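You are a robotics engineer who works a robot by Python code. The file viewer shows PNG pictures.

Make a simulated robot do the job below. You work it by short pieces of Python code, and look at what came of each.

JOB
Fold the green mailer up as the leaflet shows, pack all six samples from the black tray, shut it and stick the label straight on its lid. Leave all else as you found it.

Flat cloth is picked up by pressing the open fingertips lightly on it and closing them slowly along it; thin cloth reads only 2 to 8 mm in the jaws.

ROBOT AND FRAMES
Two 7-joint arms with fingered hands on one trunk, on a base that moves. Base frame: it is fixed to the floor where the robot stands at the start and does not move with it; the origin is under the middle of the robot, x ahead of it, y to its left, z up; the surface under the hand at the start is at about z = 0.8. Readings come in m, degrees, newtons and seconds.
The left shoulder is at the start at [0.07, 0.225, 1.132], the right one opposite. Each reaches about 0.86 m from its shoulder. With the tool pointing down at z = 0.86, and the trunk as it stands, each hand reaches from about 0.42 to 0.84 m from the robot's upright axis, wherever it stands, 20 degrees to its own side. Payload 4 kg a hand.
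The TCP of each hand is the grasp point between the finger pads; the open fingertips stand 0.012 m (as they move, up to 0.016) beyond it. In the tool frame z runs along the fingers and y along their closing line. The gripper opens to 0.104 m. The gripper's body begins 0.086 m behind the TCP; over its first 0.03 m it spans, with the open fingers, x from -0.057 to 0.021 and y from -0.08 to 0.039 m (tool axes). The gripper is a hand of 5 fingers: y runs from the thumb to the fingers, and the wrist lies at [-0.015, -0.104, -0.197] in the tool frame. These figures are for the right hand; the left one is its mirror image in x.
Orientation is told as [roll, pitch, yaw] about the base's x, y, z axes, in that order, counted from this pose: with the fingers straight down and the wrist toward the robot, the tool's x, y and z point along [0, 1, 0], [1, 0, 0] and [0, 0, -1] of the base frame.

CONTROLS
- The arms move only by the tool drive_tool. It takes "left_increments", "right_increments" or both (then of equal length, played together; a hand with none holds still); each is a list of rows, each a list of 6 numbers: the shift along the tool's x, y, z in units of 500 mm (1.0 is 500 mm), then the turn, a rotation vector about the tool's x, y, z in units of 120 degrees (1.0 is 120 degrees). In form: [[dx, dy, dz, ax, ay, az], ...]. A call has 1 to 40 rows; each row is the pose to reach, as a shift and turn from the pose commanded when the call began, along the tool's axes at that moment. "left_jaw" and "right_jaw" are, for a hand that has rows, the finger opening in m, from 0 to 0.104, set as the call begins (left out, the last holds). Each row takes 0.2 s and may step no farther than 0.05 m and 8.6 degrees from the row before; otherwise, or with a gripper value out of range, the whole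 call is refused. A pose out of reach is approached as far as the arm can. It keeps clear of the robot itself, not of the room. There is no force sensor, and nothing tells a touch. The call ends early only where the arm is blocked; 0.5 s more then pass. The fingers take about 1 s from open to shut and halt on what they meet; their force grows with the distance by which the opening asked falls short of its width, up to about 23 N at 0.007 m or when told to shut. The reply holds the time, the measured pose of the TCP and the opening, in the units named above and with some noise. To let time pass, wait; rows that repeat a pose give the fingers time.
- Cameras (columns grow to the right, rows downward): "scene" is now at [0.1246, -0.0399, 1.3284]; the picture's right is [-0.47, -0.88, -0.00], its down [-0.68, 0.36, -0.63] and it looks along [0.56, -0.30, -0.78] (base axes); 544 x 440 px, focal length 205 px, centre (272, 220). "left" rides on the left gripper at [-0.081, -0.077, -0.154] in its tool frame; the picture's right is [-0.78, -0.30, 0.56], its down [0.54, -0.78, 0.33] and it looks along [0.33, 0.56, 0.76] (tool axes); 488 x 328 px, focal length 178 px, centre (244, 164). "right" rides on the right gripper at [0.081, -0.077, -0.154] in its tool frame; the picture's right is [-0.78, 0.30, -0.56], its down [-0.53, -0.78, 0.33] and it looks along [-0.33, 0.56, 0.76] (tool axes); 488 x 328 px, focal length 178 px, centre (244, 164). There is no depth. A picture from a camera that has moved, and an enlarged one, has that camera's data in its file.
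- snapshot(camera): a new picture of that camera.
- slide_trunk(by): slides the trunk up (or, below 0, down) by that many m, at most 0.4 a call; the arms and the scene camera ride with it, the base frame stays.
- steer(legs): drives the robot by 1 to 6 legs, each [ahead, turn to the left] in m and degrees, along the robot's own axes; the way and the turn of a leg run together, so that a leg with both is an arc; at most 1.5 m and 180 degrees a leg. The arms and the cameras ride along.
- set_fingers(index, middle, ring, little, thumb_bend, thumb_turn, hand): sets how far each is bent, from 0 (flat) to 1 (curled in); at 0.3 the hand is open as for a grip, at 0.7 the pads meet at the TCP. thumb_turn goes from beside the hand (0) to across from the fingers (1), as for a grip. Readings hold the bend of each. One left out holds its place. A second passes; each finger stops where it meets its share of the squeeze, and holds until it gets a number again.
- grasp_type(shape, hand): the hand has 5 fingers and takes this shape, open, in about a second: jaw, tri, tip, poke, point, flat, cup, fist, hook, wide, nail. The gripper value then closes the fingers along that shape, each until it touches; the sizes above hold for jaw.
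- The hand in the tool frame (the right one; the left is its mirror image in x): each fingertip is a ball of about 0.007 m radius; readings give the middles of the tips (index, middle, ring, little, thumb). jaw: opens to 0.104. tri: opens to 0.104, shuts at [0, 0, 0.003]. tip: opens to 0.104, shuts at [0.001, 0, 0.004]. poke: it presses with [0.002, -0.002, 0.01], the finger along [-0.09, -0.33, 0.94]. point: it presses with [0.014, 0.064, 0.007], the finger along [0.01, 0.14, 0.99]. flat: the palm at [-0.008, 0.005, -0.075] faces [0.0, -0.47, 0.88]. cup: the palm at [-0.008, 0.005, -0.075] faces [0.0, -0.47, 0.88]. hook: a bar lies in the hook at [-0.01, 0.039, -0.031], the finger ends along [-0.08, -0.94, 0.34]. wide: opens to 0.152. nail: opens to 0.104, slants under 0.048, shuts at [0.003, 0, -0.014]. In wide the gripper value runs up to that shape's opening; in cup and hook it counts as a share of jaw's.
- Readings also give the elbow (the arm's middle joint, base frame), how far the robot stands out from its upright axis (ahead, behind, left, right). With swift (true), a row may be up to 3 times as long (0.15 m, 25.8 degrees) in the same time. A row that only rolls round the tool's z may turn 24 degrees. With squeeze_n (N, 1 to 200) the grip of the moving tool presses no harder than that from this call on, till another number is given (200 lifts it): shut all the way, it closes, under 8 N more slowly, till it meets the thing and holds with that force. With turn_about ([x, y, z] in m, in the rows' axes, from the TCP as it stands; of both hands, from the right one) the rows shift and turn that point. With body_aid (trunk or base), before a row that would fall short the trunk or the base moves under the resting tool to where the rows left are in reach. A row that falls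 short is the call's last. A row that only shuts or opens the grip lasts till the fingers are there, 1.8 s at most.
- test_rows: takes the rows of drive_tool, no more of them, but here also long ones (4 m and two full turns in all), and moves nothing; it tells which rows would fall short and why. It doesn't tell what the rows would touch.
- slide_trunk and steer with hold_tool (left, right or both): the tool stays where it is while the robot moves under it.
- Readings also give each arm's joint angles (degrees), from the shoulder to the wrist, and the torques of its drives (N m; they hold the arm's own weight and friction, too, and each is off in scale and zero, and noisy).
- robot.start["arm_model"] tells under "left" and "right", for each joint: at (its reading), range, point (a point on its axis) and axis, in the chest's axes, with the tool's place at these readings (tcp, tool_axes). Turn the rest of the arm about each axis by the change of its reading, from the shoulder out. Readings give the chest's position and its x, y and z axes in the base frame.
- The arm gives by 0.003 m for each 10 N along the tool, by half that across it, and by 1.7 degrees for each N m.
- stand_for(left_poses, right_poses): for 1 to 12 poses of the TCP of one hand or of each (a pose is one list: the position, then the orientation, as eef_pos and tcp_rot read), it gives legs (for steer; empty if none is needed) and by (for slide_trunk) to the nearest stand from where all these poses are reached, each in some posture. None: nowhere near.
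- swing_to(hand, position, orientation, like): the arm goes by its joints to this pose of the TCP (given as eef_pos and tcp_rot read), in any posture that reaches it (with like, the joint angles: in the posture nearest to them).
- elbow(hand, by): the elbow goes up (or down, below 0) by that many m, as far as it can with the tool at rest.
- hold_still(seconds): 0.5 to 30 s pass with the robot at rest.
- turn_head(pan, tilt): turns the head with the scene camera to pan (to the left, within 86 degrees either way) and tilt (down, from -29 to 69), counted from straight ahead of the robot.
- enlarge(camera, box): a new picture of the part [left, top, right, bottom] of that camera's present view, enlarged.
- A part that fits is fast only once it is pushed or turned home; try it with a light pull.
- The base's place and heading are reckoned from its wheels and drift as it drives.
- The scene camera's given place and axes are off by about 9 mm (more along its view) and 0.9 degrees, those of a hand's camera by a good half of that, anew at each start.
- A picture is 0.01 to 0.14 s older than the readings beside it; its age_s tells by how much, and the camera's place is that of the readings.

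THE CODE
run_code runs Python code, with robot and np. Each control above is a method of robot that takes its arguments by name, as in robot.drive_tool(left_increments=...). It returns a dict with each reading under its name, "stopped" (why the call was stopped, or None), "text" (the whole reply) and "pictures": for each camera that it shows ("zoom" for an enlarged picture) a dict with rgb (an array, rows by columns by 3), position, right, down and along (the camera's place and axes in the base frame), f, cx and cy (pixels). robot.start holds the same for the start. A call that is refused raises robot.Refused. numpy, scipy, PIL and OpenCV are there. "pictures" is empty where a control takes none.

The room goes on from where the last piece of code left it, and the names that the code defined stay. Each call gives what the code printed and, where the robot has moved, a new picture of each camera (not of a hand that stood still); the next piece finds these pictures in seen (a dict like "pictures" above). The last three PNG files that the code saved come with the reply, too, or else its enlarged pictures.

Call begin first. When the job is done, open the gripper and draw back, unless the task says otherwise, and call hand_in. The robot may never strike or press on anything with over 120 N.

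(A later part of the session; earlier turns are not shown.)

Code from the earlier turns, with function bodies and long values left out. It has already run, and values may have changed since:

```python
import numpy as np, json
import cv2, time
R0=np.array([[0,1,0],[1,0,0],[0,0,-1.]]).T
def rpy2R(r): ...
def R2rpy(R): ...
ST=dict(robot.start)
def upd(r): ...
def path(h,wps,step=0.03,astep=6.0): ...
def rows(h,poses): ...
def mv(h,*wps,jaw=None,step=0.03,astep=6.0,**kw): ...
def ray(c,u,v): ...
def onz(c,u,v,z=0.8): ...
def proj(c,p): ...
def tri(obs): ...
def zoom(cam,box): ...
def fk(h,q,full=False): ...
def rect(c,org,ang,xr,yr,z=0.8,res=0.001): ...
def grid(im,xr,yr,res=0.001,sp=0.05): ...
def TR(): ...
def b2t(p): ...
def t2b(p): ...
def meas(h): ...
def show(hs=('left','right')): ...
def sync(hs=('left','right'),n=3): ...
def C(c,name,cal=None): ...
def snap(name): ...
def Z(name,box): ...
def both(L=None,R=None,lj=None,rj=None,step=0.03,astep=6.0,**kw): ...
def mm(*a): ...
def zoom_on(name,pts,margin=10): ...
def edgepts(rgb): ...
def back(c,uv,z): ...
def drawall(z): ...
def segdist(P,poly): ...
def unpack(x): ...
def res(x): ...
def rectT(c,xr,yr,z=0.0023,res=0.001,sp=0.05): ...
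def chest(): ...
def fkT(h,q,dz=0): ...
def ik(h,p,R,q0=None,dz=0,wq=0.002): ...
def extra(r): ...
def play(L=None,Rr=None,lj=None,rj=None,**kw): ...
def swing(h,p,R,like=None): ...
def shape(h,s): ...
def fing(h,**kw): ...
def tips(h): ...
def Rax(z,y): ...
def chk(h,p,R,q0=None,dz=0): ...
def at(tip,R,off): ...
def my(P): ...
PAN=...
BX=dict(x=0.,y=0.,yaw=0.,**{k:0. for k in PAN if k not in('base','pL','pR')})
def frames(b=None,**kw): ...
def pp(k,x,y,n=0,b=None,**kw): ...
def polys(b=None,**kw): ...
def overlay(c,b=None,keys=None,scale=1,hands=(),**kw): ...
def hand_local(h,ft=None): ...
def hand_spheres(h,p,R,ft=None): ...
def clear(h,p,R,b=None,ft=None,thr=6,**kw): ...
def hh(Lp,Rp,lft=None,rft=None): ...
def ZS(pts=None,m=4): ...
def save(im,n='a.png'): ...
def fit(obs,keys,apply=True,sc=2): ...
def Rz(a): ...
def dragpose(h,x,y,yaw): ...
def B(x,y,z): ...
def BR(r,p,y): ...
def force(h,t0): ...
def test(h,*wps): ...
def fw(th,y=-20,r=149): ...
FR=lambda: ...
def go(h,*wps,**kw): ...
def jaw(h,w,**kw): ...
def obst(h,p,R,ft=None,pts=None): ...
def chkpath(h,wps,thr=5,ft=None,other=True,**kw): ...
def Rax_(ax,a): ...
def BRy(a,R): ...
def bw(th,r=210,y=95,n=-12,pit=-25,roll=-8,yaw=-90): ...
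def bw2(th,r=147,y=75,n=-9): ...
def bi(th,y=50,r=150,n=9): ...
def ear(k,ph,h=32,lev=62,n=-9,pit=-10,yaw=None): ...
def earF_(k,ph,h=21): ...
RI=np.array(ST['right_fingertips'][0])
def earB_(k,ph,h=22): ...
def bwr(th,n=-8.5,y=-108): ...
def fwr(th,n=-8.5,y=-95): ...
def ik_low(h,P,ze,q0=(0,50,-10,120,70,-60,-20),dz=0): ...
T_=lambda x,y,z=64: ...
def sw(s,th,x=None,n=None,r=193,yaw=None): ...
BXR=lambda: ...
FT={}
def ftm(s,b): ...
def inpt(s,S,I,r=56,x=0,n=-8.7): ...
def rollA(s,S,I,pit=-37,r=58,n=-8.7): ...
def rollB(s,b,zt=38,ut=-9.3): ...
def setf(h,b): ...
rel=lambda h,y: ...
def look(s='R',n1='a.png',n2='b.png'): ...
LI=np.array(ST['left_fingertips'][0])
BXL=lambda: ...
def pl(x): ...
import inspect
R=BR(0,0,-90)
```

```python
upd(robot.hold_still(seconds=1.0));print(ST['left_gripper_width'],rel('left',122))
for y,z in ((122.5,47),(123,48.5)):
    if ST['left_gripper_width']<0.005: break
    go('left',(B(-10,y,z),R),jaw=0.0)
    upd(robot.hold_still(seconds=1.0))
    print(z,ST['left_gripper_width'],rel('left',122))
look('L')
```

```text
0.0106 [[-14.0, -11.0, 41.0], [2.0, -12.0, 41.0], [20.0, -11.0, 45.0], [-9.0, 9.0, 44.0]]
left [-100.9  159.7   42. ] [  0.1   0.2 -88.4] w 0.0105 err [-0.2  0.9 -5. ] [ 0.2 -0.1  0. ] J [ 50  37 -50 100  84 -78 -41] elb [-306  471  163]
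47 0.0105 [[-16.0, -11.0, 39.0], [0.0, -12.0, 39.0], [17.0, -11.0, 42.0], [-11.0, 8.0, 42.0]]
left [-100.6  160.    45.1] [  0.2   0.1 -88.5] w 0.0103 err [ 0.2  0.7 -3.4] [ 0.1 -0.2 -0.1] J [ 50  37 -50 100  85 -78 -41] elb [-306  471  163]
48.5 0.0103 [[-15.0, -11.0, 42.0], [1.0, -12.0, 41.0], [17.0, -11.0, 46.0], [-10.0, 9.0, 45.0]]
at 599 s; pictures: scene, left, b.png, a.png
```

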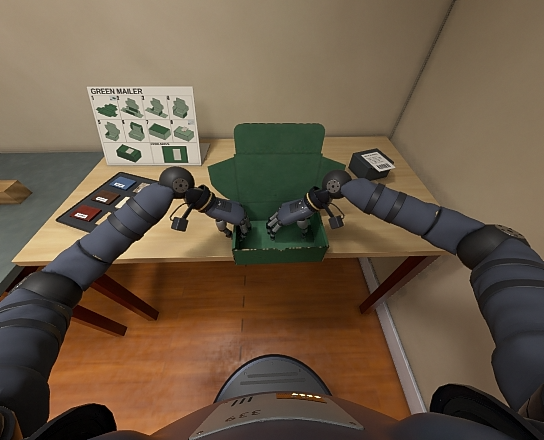

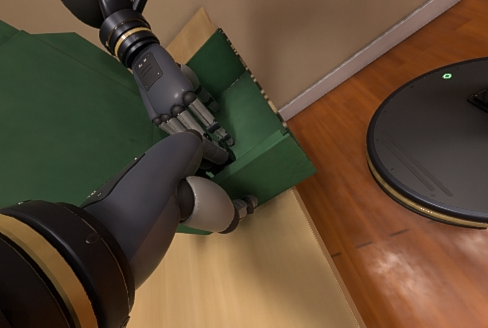

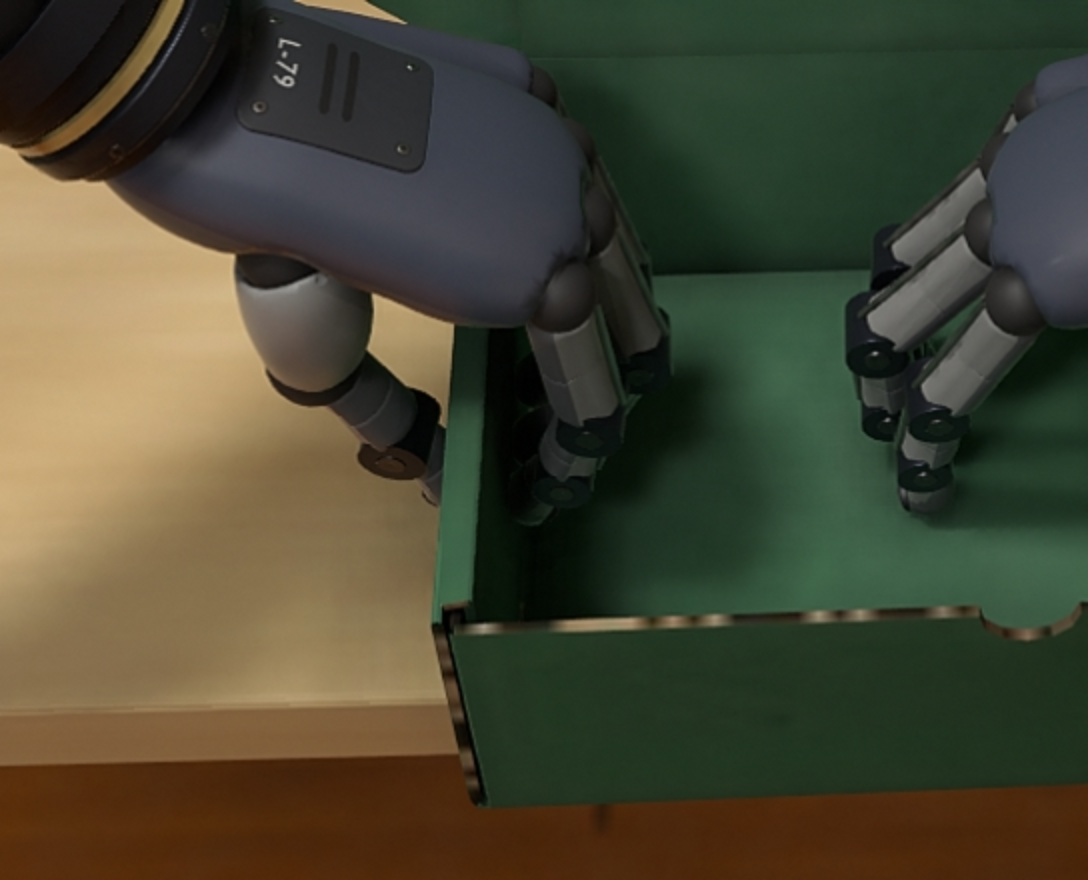

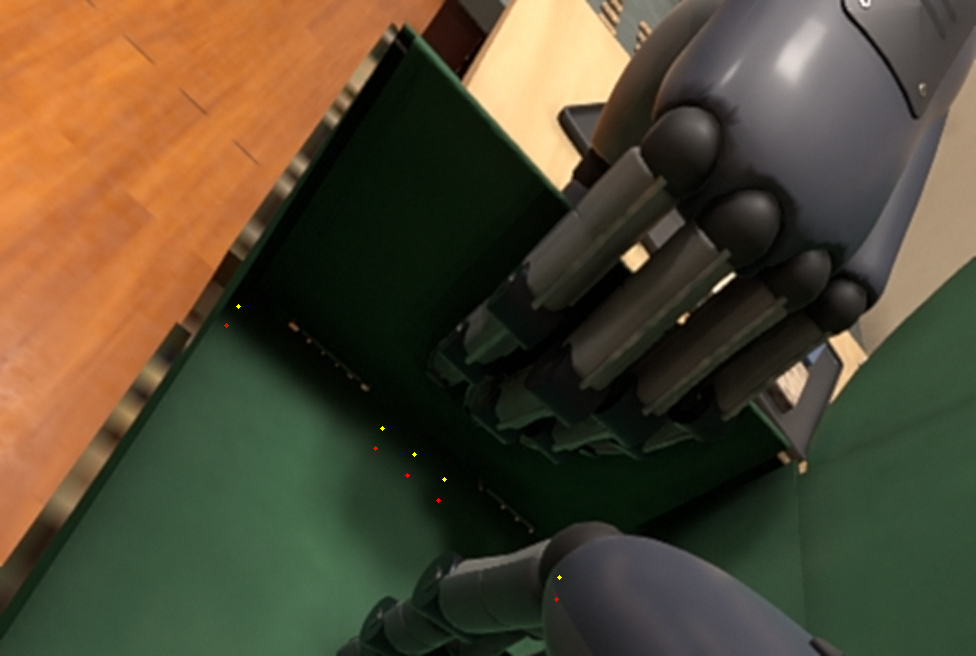

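```python
go('left',(B(-10,122,43),R),(B(-10,122,39),R),(B(-10,122,37),R),jaw=0.0)
upd(robot.hold_still(seconds=0.5));print(ST['left_gripper_width'],rel('left',122))
jaw('left',0.03);print(rel('left',122))
look('L')
```

```text
left [-98.7 160.6  36.5] [  0.1  -0.2 -88.4] w 0.0071 err [ 2.   2.3 -0.5] [-0.2 -0.1  0. ] J [ 50  36 -50  99  84 -78 -42] elb [-306  471  159]
0.0071 [[-14.0, -10.0, 34.0], [4.0, -9.0, 33.0], [18.0, -10.0, 38.0], [-9.0, 9.0, 35.0]]
left w 0.0295 [0.58, 0.59, 0.59, 0.59, 0.57, 1.0]
[[-14.0, -24.0, 33.0], [2.0, -24.0, 33.0], [19.0, -24.0, 37.0], [-9.0, 22.0, 35.0]]
at 602 s; pictures: scene, right, left, b.png, a.png
```

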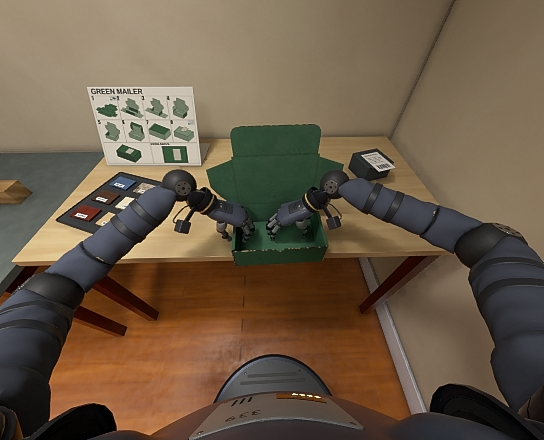

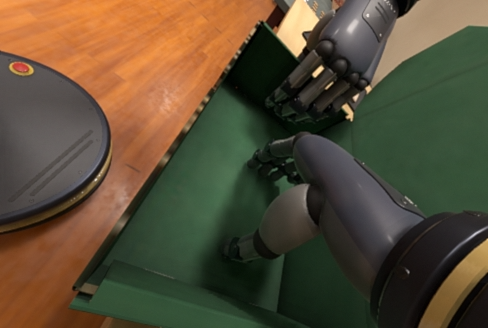

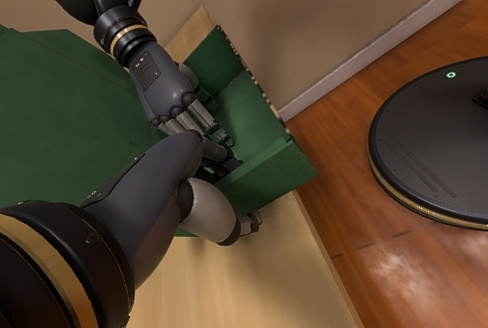

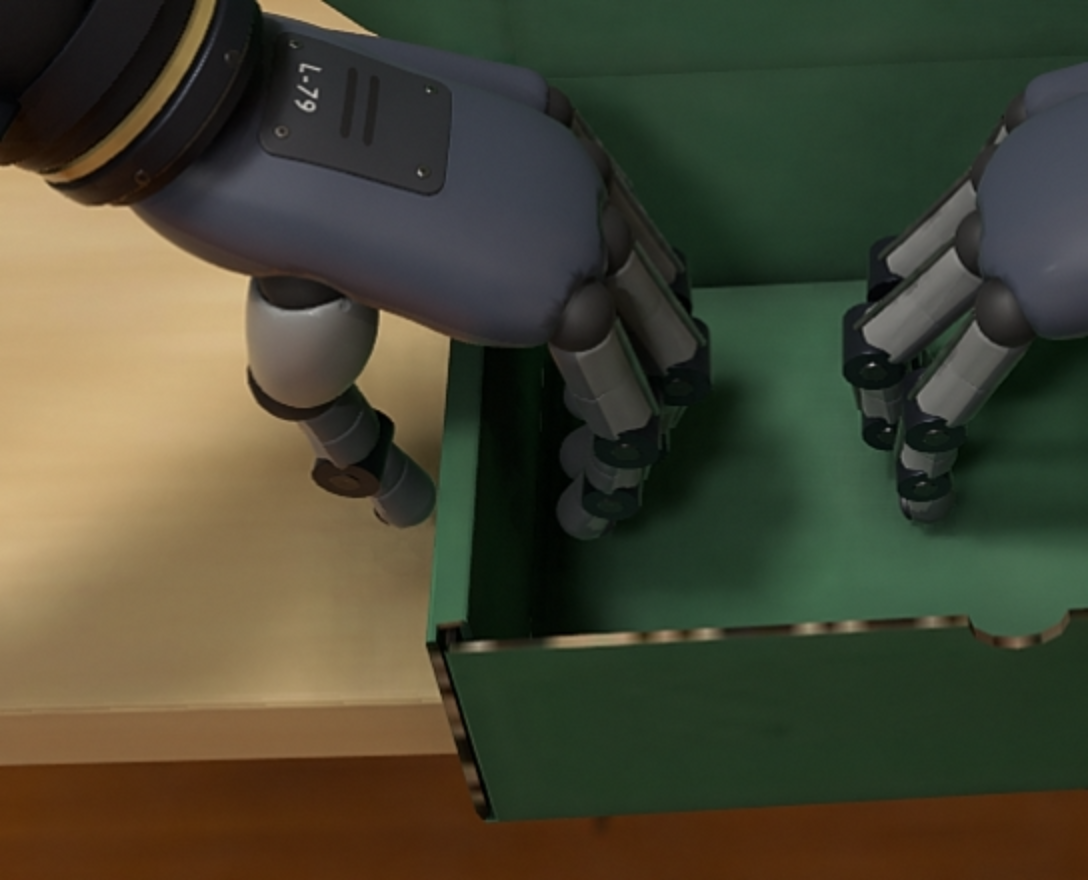

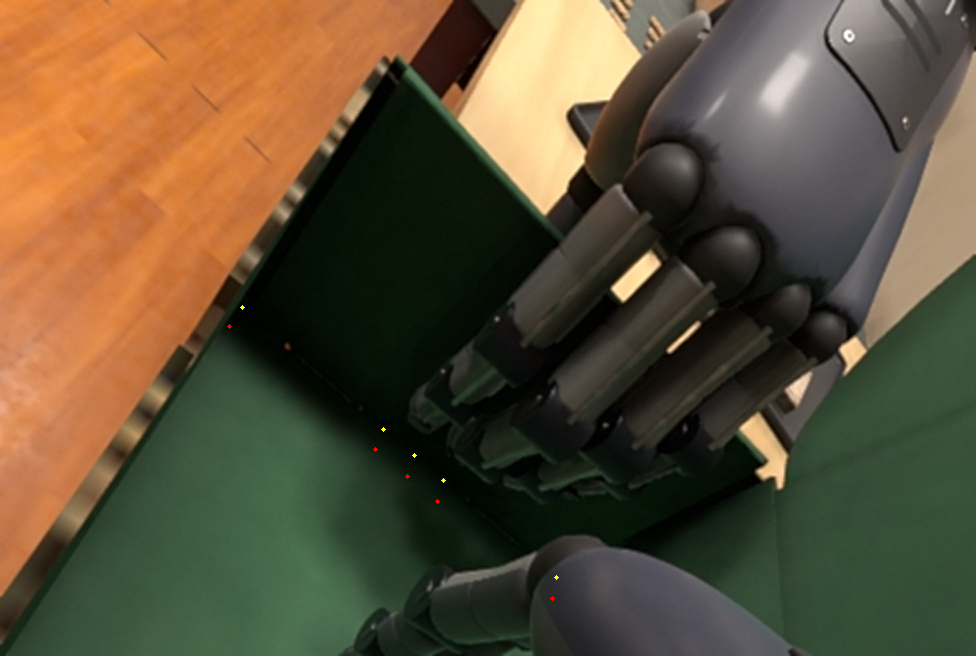

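```python
BX['IL']=180
jaw('left',0.05)
go('left',(B(-10,122,110),R),(B(-20,170,150),R))
look('L')
c=ZS([mm(320,335,0),mm(400,700,0),mm(400,335,300),mm(420,700,300)])
c=C(zoom('scene',[84,84,204,170]),'scene');save(cv2.resize(c['rgb'],None,fx=2.5,fy=2.5,interpolation=cv2.INTER_CUBIC),'c.png')
for k in ('lid','wL','T'): print(k,PAN[k])
```

```text
left w 0.0483 [0.5, 0.51, 0.51, 0.51, 0.52, 1.0]
left [-110.8  205.9  150.2] [  0.2   0.  -88.3] w 0.0486 err [ 1.3 -0.1  0.2] [ 0.  -0.2  0.1] J [ 59  43 -44 104  95 -87 -36] elb [-304  502  210]
lid ('B', (162, 0), (0, -1), [(162, -114), (162, 114), (321, 114), (321, -114)])
wL ('lid', (0, 114), (1, 0), [(165, 114), (166, 125), (177, 147), (198, 167), (231, 187.5), (290, 187.5), (316, 114)])
T ('lid', (321, 0), (0, -1), [(321, -110), (321, 110), (380, 110), (392, 104), (397, 92), (397, -92), (392, -104), (380, -110)])
at 604 s; pictures: scene, left, b.png, a.png, c.png
```

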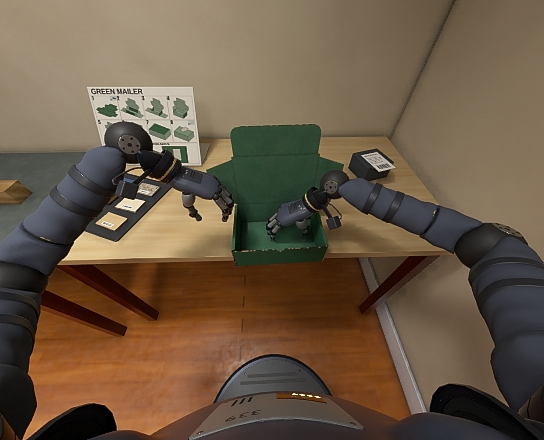

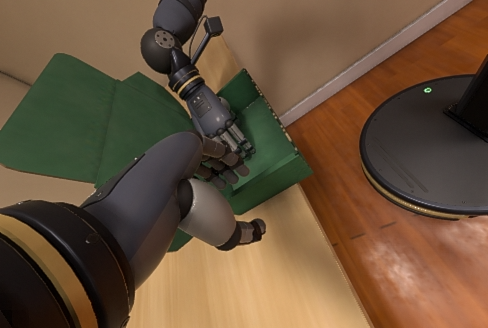

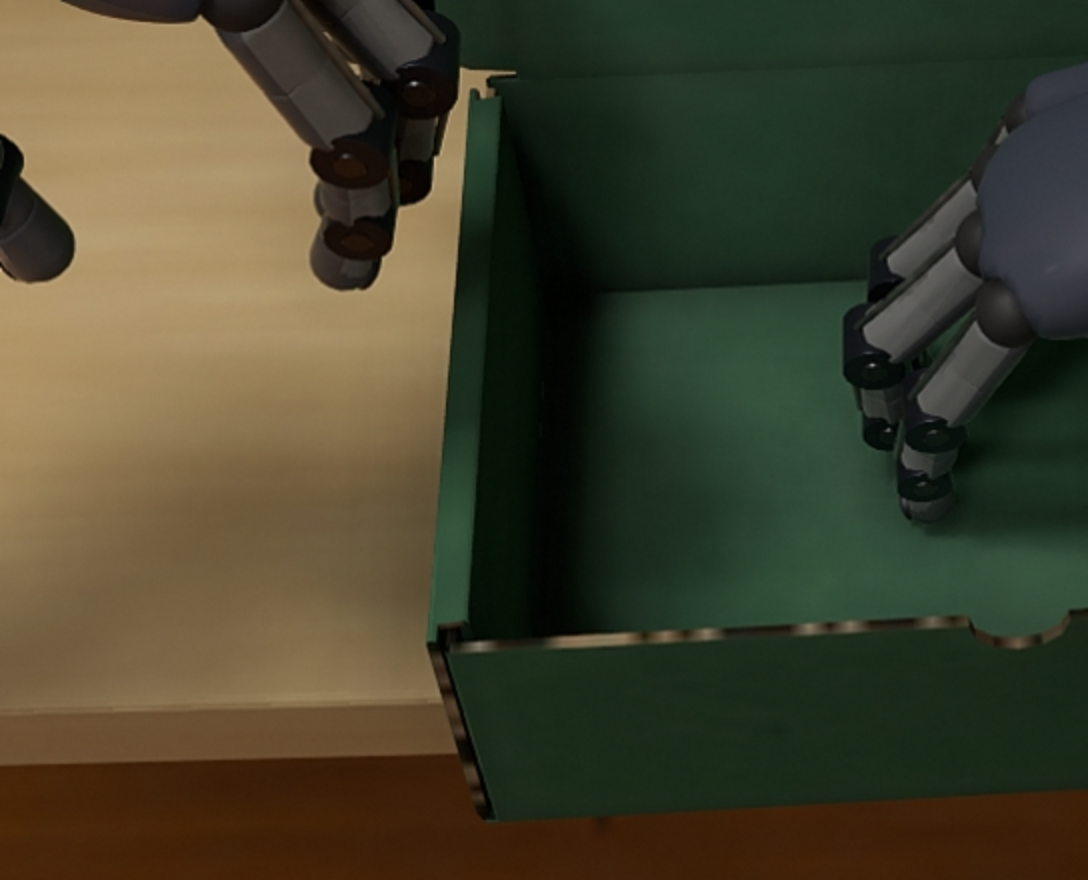

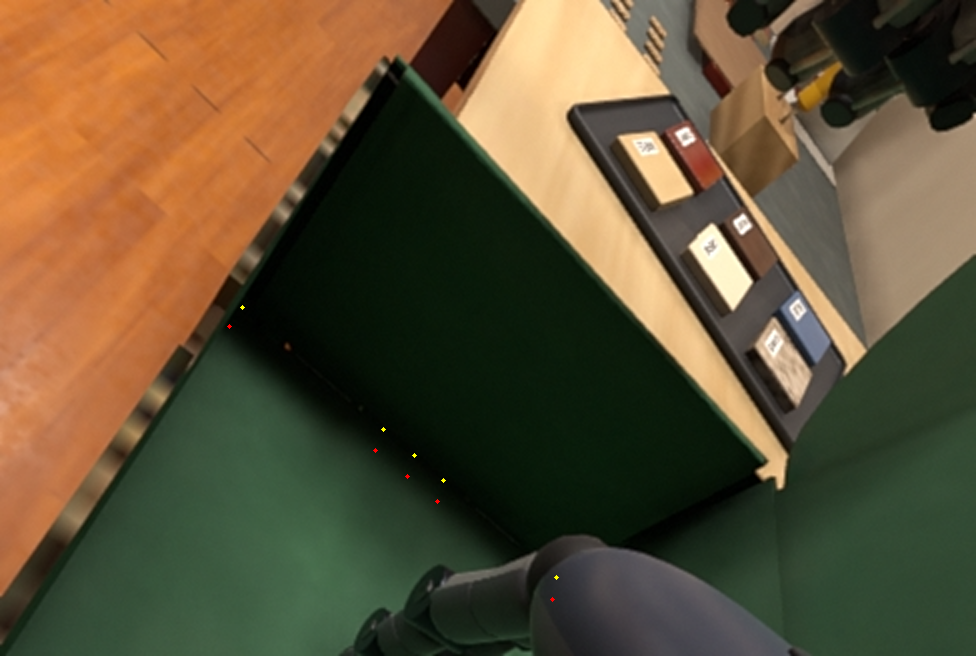

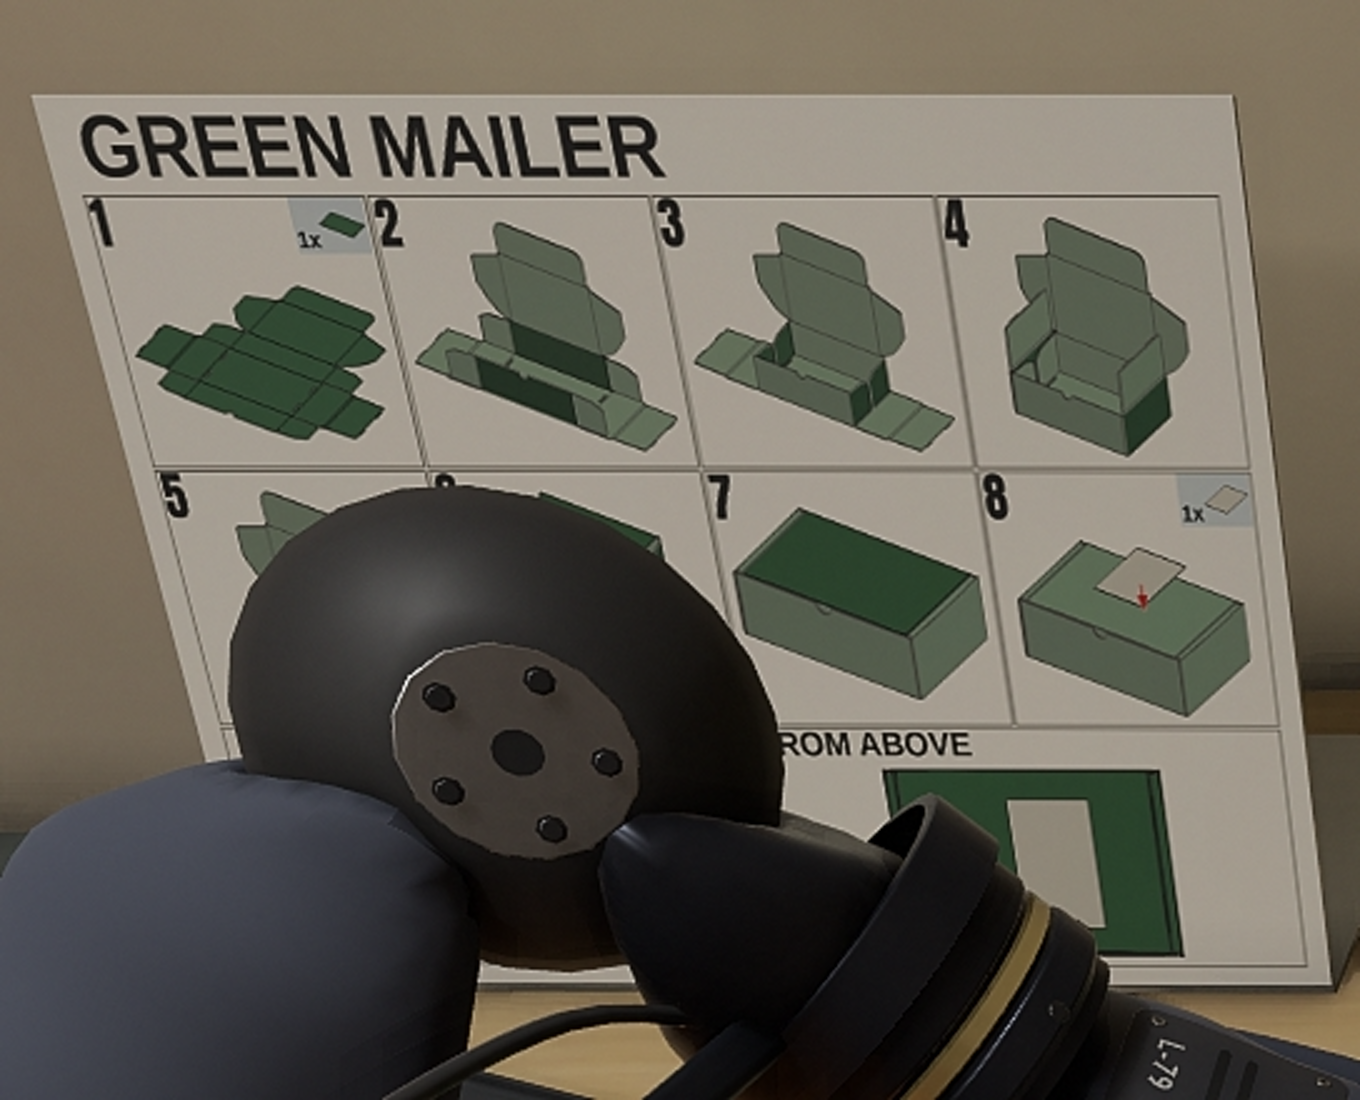

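```python
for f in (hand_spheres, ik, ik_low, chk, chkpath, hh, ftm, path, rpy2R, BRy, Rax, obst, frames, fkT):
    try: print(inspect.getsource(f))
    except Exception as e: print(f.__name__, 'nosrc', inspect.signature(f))
print(LI,RI,FT.keys())
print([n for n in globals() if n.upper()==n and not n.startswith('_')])
c=ZS();save(overlay(c,scale=2),'a.png');cS=c
```

```text
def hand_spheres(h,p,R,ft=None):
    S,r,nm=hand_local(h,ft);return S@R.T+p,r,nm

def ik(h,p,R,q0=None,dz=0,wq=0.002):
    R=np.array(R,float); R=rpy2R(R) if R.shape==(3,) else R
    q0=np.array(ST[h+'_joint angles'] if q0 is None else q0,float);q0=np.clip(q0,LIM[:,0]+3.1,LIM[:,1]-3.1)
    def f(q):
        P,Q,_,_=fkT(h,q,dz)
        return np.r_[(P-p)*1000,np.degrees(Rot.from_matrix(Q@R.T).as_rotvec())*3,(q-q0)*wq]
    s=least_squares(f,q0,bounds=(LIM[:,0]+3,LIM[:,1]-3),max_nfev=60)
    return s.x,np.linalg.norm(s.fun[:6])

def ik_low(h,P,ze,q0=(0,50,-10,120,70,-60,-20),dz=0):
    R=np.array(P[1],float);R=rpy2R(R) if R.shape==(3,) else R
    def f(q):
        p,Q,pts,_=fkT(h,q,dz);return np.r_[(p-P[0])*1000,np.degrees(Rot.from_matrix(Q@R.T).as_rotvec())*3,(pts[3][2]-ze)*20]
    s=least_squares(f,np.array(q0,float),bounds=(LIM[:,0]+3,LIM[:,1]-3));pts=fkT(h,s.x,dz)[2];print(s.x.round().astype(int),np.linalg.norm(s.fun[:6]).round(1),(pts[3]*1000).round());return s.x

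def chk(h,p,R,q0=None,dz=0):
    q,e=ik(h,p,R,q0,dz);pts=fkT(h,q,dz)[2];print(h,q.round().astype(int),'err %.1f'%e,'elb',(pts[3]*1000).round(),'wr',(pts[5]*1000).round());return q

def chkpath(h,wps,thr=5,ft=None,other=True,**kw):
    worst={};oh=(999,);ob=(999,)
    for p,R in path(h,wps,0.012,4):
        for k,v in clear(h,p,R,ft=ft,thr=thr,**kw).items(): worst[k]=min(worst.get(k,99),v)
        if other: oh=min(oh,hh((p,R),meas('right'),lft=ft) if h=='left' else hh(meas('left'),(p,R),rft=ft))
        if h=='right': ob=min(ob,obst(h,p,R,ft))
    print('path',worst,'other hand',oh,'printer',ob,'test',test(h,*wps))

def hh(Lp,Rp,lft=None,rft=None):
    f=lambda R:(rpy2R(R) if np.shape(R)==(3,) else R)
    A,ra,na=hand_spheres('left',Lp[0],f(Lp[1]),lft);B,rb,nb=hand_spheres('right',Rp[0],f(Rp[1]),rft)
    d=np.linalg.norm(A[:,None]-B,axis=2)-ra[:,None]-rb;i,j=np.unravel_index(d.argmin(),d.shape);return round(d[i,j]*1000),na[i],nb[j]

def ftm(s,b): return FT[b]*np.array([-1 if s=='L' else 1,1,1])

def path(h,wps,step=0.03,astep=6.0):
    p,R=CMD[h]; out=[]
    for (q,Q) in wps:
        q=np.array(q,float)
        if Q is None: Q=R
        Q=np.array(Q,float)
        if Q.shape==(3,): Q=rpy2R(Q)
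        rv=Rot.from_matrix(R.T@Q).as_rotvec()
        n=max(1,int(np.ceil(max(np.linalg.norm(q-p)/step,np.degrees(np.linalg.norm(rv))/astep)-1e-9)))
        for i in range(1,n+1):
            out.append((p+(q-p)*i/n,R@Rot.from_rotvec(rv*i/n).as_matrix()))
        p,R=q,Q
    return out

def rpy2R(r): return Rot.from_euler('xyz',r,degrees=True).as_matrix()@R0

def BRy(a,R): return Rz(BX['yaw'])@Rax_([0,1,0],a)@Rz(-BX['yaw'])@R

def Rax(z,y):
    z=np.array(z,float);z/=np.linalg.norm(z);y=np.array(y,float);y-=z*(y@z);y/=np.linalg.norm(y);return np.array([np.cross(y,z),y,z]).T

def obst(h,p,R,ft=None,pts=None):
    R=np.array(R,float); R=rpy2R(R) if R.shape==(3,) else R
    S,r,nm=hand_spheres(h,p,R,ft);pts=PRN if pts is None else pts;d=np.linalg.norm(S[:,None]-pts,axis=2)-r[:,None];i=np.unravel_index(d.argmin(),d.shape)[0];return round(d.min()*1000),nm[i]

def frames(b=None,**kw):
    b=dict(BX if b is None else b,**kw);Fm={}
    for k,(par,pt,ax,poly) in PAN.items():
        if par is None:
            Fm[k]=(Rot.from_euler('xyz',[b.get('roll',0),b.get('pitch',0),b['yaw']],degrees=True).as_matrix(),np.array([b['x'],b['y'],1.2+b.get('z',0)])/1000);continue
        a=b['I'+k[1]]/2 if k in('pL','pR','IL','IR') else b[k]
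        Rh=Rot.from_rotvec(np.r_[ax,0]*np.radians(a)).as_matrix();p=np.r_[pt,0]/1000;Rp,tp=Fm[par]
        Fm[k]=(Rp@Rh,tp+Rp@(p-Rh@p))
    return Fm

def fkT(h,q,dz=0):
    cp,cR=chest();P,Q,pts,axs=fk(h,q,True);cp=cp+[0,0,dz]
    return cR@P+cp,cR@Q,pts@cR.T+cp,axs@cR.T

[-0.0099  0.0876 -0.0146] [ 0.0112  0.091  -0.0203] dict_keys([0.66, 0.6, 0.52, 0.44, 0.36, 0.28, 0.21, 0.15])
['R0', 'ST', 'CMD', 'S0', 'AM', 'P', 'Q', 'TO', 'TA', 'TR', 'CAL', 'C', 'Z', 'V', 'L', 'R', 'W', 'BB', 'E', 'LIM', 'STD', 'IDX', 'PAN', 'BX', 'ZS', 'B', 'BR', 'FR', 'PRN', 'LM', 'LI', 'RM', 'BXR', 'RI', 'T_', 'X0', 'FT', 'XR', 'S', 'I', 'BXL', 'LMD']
at 604 s; pictures: a.png
```

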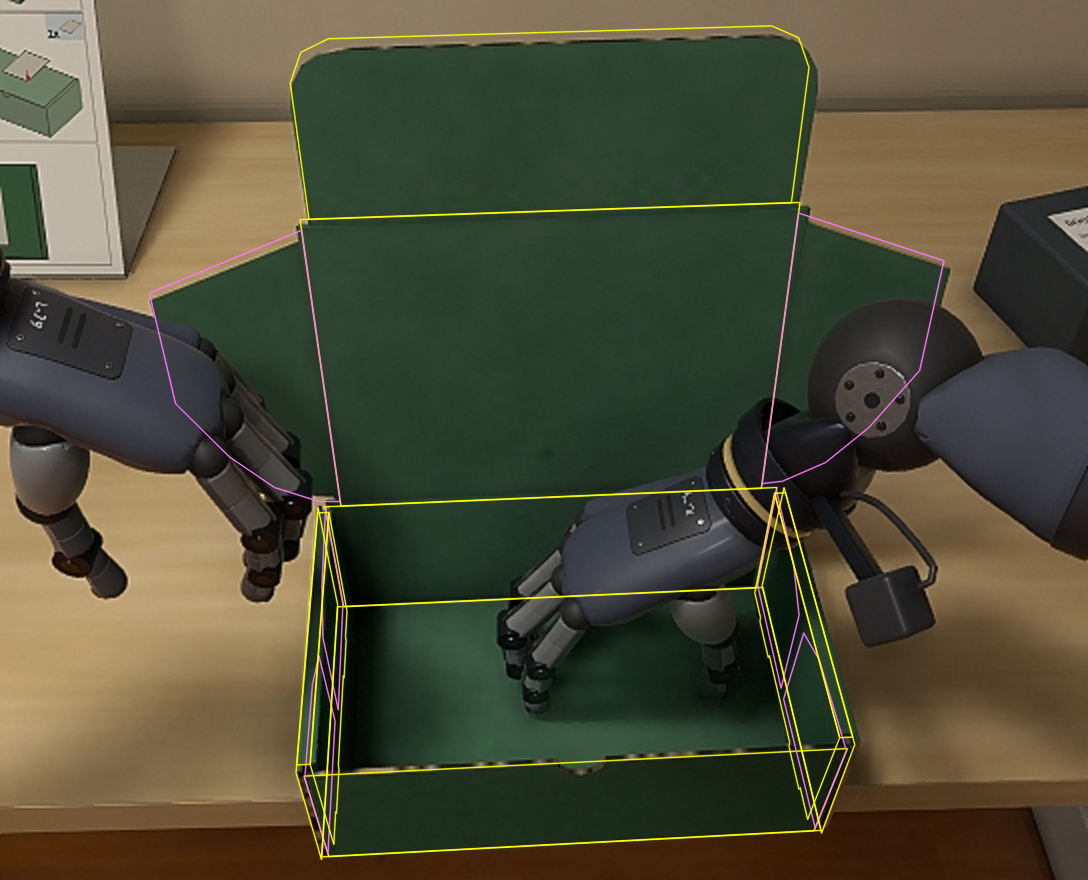

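```python
cl=C(snap('left'),'left');save(overlay(cl,scale=2),'a.png')
cr=C(snap('right'),'right');save(overlay(cr,scale=2),'b.png')
```

```text
at 604 s; pictures: a.png, b.png
```

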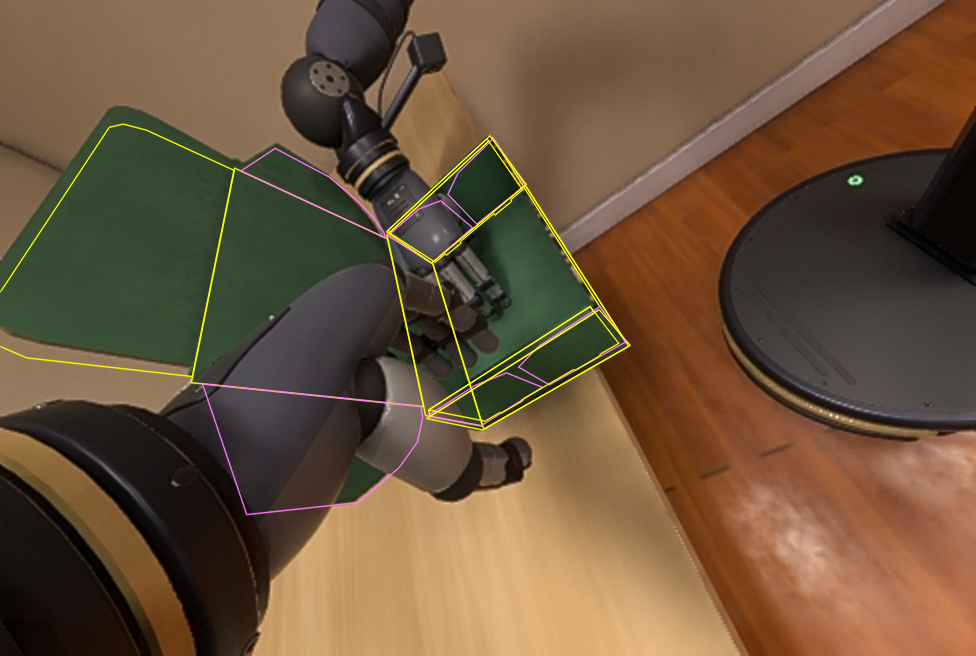

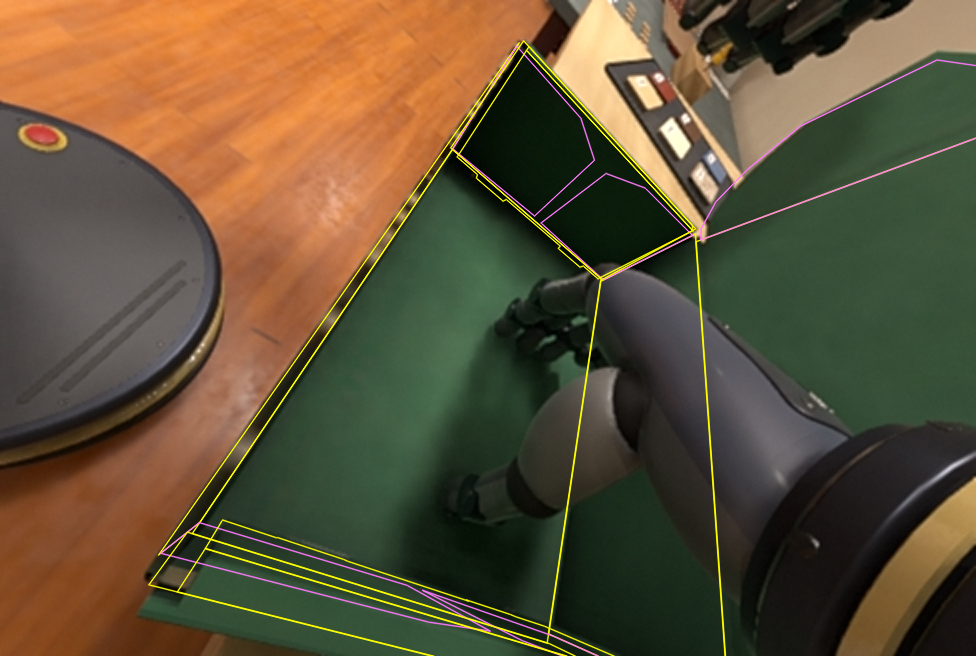

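```python
fit([(cl,'lid',321,-114,236,158),(cl,'wR',290,-187.5,277,143),(cl,'T',392,-104,122,106),(cS,'lid',321,114,297,226),(cS,'lid',321,-114,809,206),(cS,'wL',290,187.5,149,300),(cS,'wR',290,-187.5,950,268),(cr,'wL',290,187.5,938,51)],['lid','T','wL','wR'])
# index only fingertips (approx)
FTI={'left':np.array([LI,[0.011,-0.012,-0.06],[0.028,-0.012,-0.06],[0.043,-0.012,-0.065],[0.0,-0.01,-0.045]])}
def wingpose(side,th,s,r,R,off,lid=None):
    sy=1 if side=='L' else -1;kw={'w'+side:th}
    if lid is not None: kw['lid']=lid
    return at(pp('w'+side,162+s,sy*(114+r),-8.5,**kw),R,off)
def dirv(az,el): return Rz(BX['yaw'])@np.array([np.cos(np.radians(el))*np.cos(np.radians(az)),np.cos(np.radians(el))*np.sin(np.radians(az)),np.sin(np.radians(el))])
print('finger dir in tool',(LI-np.array([-.008,.022,-.072]))/np.linalg.norm(LI-np.array([-.008,.022,-.072])))
for yaw,pit,rol in [(-90,-30,0),(-90,-10,0),(-60,-10,0),(-60,-20,30),(-45,-10,30),(0,0,-60),(0,0,60),(-30,0,-60),(-30,0,-45),(-45,0,-45),(-45,-10,-30),(-60,0,-30),(-60,0,-45),(-30,10,-60)]:
    R=BR(0,0,yaw)@R0.T@rpy2R([rol,pit,0]);w={};qs=[]
    for th in (0,30,60,90,130):
        P=wingpose('L',th,66,56-th/13,R,LI)
        for k,v in clear('left',*P,ft=FTI['left'],thr=8,wL=th).items(): w[k]=min(w.get(k,99),v)
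        if th in(0,130): q,e=ik('left',*P);qs.append((q.round().astype(int).tolist(),round(e)))
    print((yaw,pit,rol),(R@np.array([0,.75,.66])).round(2),w,qs)
```

```text
{'lid': -5.4, 'T': 2.3, 'wL': 2.1, 'wR': 0.7} res [2.0, 3.0, 1.0, -0.0, 6.0, 2.0, 1.0, 1.0, -5.0, 4.0, -2.0, -1.0, -1.0, -0.0, -2.0, 0.0]
finger dir in tool [-0.02179201  0.75239798  0.65834823]
(-90, -30, 0) [ 0.03 -0.98 -0.2 ] {'idx-wL': -1} [([55, 32, -31, 52, 110, -92, -82], 0), ([45, 34, -31, 77, 109, -80, -68], 0)]
(-90, -10, 0) [ 0.02 -0.85 -0.52] {'idx-wL': -2} [([63, 36, -41, 61, 100, -92, -71], 0), ([58, 36, -42, 82, 99, -85, -55], 0)]
(-60, -10, 0) [ 0.45 -0.73 -0.52] {'idx-wL': -8} [([48, 51, -36, 96, 89, -69, -30], 0), ([46, 47, -38, 111, 78, -68, -13], 0)]
(-60, -20, 30) [ 0.75 -0.59 -0.28] {'idx-wL': -8} [([28, 56, -29, 117, 54, -43, -21], 0), ([30, 49, -36, 129, 35, -53, -3], 0)]
(-45, -10, 30) [ 0.84 -0.34 -0.43] {'idx-wL': -8} [([39, 52, -39, 125, 34, -69, 4], 0), ([46, 43, -51, 134, 24, -83, 16], 0)]
(0, 0, -60) [ 0.77 -0.55 -0.33] {'idx-wL': -6} [([23, 56, -28, 118, 74, -37, 57], 0), ([17, 40, -25, 130, 50, -51, 72], 0)]
(0, 0, 60) [ 0.73  0.59 -0.33] {'idx-wL': -8} [([108, 9, -122, 106, 60, -112, 72], 0), ([113, -7, -122, 102, 76, -112, 81], 0)]
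(-30, 0, -60) [ 0.39 -0.86 -0.33] {'idx-wL': -4} [([40, 51, -35, 88, 119, -66, 4], 0), ([37, 51, -38, 105, 110, -54, 18], 0)]
(-30, 0, -45) [ 0.44 -0.77 -0.47] {'idx-wL': -6} [([44, 53, -37, 95, 106, -65, 9], 0), ([41, 51, -38, 111, 94, -60, 26], 0)]
(-45, 0, -45) [ 0.22 -0.85 -0.47] {'idx-wL': -2} [([52, 45, -39, 77, 111, -83, -9], 0), ([48, 46, -41, 96, 107, -73, 5], 0)]
(-45, -10, -30) [ 0.38 -0.82 -0.43] {'idx-wL': -6} [([45, 50, -35, 89, 104, -70, -16], 0), ([43, 49, -39, 105, 96, -62, 0], 0)]
(-60, 0, -30) [ 0.11 -0.81 -0.57] {'idx-wL': -1} [([61, 40, -42, 69, 103, -93, -26], 0), ([57, 41, -44, 88, 102, -84, -11], 0)]
(-60, 0, -45) [-0.   -0.88 -0.47] {'idx-wL': 0} [([62, 35, -41, 55, 110, -100, -25], 0), ([56, 38, -43, 78, 111, -89, -11], 0)]
(-30, 10, -60) [ 0.33 -0.83 -0.46] {'idx-wL': -3} [([47, 51, -39, 87, 116, -72, 16], 0), ([43, 50, -40, 104, 107, -63, 31], 0)]
at 604 s; pictures: none, as the robot has not moved
```

```python
go('left',(B(-20,225,170),BR(0,0,-90)))
shape('left','point');fing('left',index=0.03,middle=0.98,ring=0.98,little=0.98,thumb_bend=.99,thumb_turn=.86)
print(np.array(ST['left_fingertips']).round(3));sync(('left',),2)
LI=np.array(ST['left_fingertips'][0])
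RW=BR(0,0,-45)@R0.T@rpy2R([-45,0,0])
wps=[at(B(30,215,165),RW,LI),at(pp('wL',228,212,-18),RW,LI),at(pp('wL',228,172,-16),RW,LI)]
chkpath('left',wps)
go('left',*wps)
c=ZS();save(overlay(c,scale=2),'a.png')
```

```text
left [-111.9  257.3  167.6] [  0.2  -0.1 -88.3] w 0.0486 err [ 1.7 -3.6 -2.4] [-0.1 -0.2  0.1] J [ 58  49 -40 103 101 -91 -41] elb [-325  526  225]
[[-0.01   0.086 -0.014]
 [ 0.011 -0.009 -0.054]
 [ 0.024 -0.012 -0.059]
 [ 0.037 -0.011 -0.064]
 [-0.017  0.035 -0.032]]
path {} other hand (160, 'idx', 'palm') printer (999,) test None
left [-57.6 274.9 126.8] [-45.1   0.1 -43.6] w 0.0446 err [-0.9  4.2  3.1] [-0.   0.1 -0.2] J [ 53  46 -40  77 113 -83 -10] elb [-324  516  199]
at 613 s; pictures: scene, left, a.png
```

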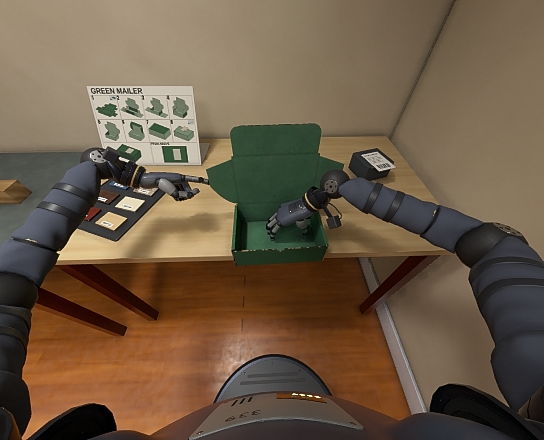

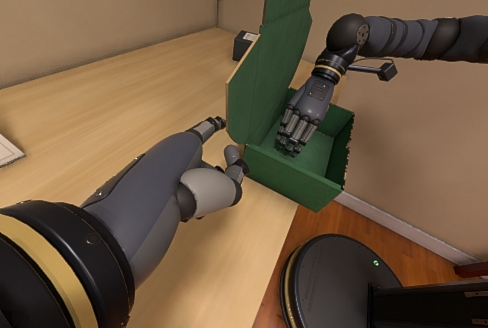

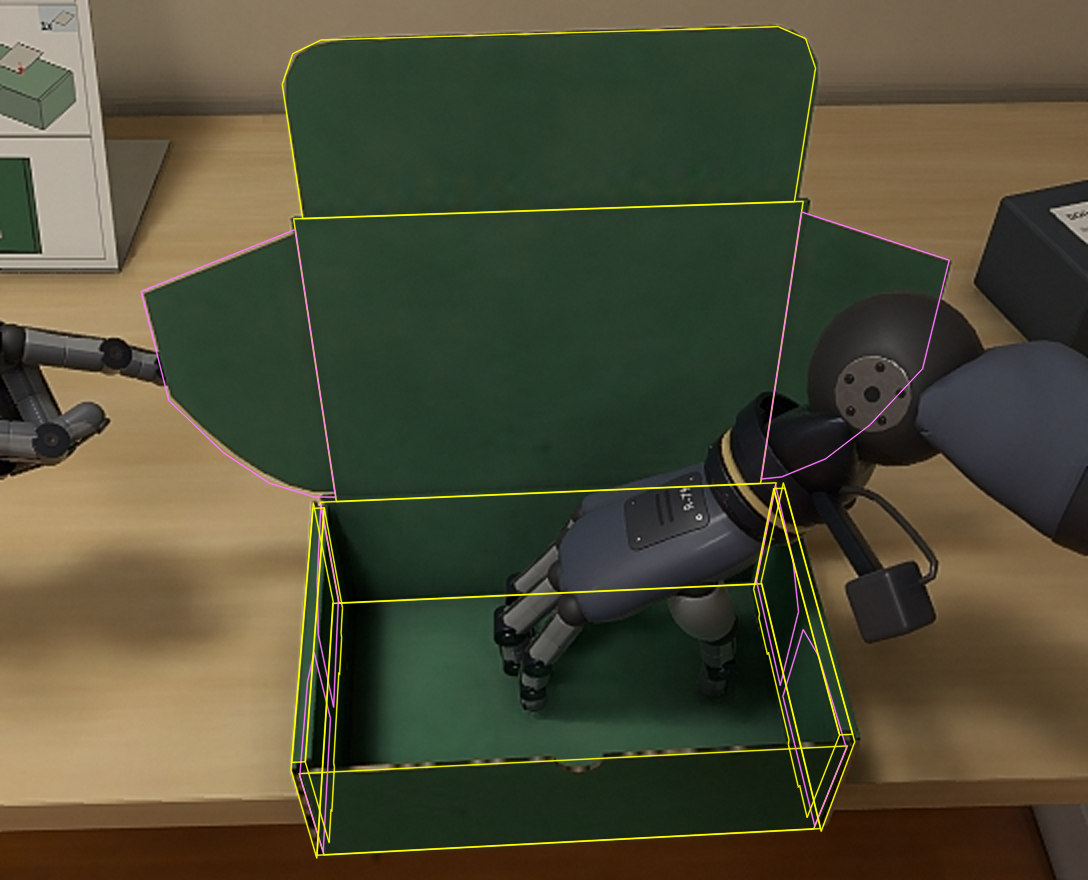

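```python
sync(('left',),2)
rw=lambda th:56-th/13
w={}
for th in range(0,131,10):
    for k,v in clear('left',*wingpose('L',th,66,rw(th),RW,LI),thr=10,wL=th).items(): w[k]=min(w.get(k,99),v)
print(w)
go('left',*[wingpose('L',th,66,rw(th),RW,LI) for th in range(0,61,6)],step=0.008)
c=ZS();save(overlay(c,scale=2,wL=60),'a.png');cl=C(snap('left'),'left');save(overlay(cl,scale=2,wL=60),'b.png')
```

```text
{'idx-wL': -1}
left [-107.8  243.   130.7] [-45.2   0.1 -42.8] w 0.0437 err [ 1.8 -0.7  0. ] [-0.1  0.2  0.6] J [ 46  53 -40  94 113 -75  -2] elb [-362  540  193]
at 617 s; pictures: scene, left, a.png, b.png
```

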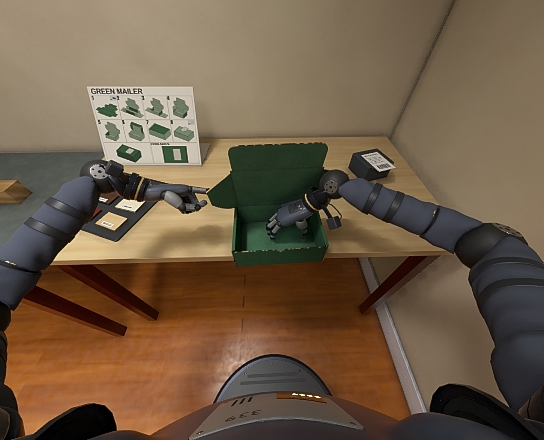

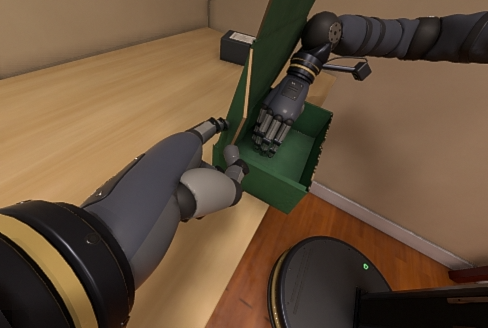

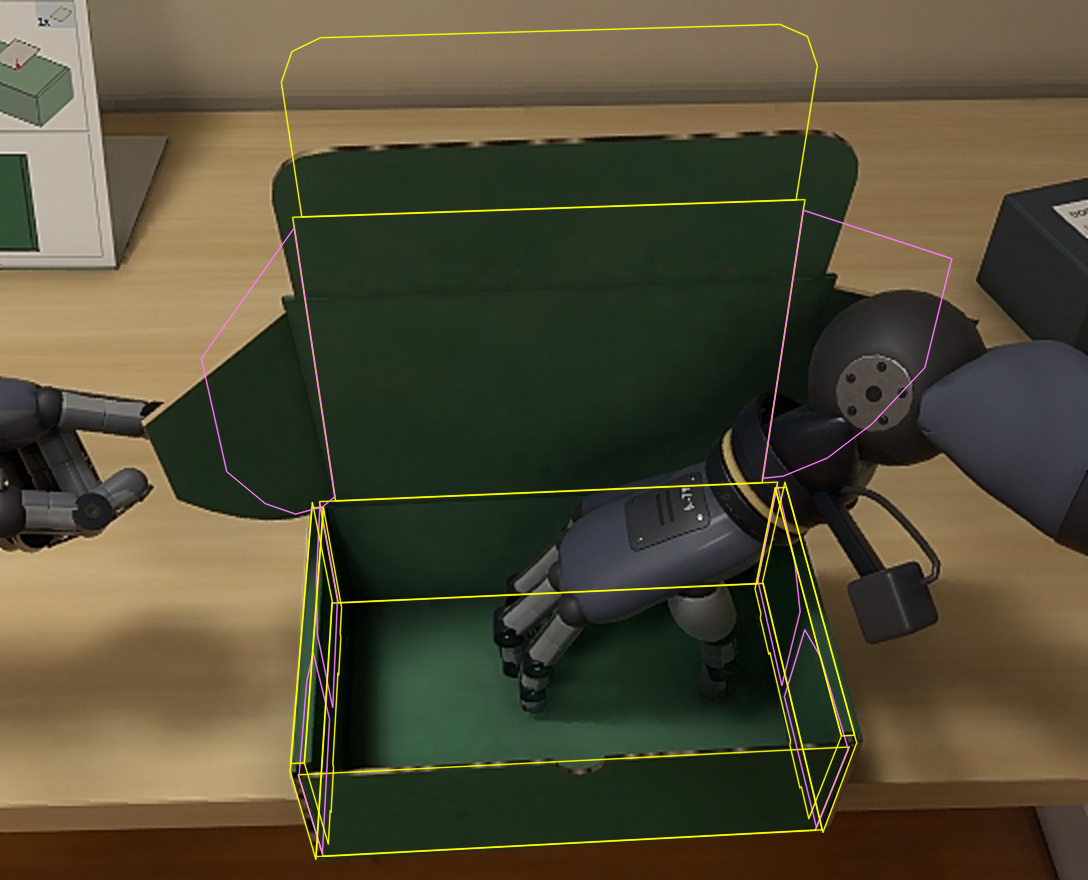

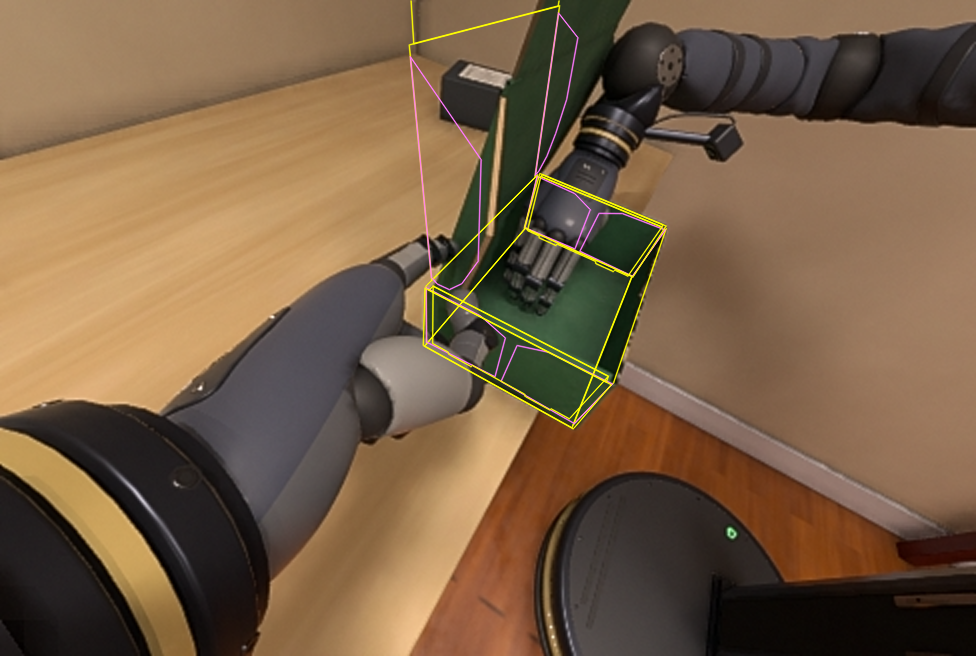

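```python
fit([(c,'lid',321,114,283,298),(c,'lid',321,-114,837,275),(c,'wL',290,187.5,143,424),(c,'wL',231,187.5,178,499),(c,'wR',290,-187.5,979,320),(cl,'wL',290,187.5,503,98),(cl,'wL',231,187.5,492,235)],['lid','wL','wR'])
def inpan(k,p,**kw):
    R,t=frames(**kw)[k];return ((p-t)@R*1000).round(1)
print(inpan('wL',tips('left')[0]), clear('right',*meas('right'),thr=15))
def toB(p): return ((np.array(p)-B(0,0,0))@Rz(BX['yaw'])*1000).round(1)
for lid in (0,8,15,20):
  print(lid,[ (th,[toB(pp('wL',x,y,0,wL=th,lid=lid))[1:].round().tolist() for x,y in ((166,125),(177,147),(198,167))]) for th in (60,75,85)])
```

```text
{'lid': 5.5, 'wL': 47.4, 'wR': 16.3} res [4.0, -41.0, -17.0, -37.0, 29.0, -20.0, 25.0, -2.0, -6.0, -0.0, -8.0, 106.0, -20.0, 55.0]
[234.6 153.2  -7.3] {'idx-base': 2, 'mid-base': 3, 'ring-base': 6, 'thumb-base': 2, 'thumb-eFR': 13, 'thumb-eBR': 13, 'thumb-IR': 11, 'wrist-wR': 3, 'idx-table': 4, 'mid-table': 5, 'ring-table': 8, 'thumb-table': 4}
0 [(60, [[120.0, 86.0], [130.0, 98.0], [140.0, 120.0]]), (75, [[117.0, 86.0], [122.0, 98.0], [128.0, 120.0]]), (85, [[115.0, 86.0], [117.0, 98.0], [119.0, 120.0]])]
8 [(60, [[120.0, 85.0], [130.0, 94.0], [140.0, 113.0]]), (75, [[117.0, 85.0], [122.0, 94.0], [128.0, 113.0]]), (85, [[115.0, 85.0], [117.0, 94.0], [119.0, 112.0]])]
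15 [(60, [[120.0, 84.0], [130.0, 90.0], [140.0, 107.0]]), (75, [[117.0, 84.0], [122.0, 90.0], [128.0, 106.0]]), (85, [[115.0, 84.0], [117.0, 89.0], [119.0, 105.0]])]
20 [(60, [[120.0, 83.0], [130.0, 88.0], [140.0, 102.0]]), (75, [[117.0, 83.0], [122.0, 87.0], [128.0, 101.0]]), (85, [[115.0, 83.0], [117.0, 86.0], [119.0, 100.0]])]
at 617 s; pictures: none, as the robot has not moved
```

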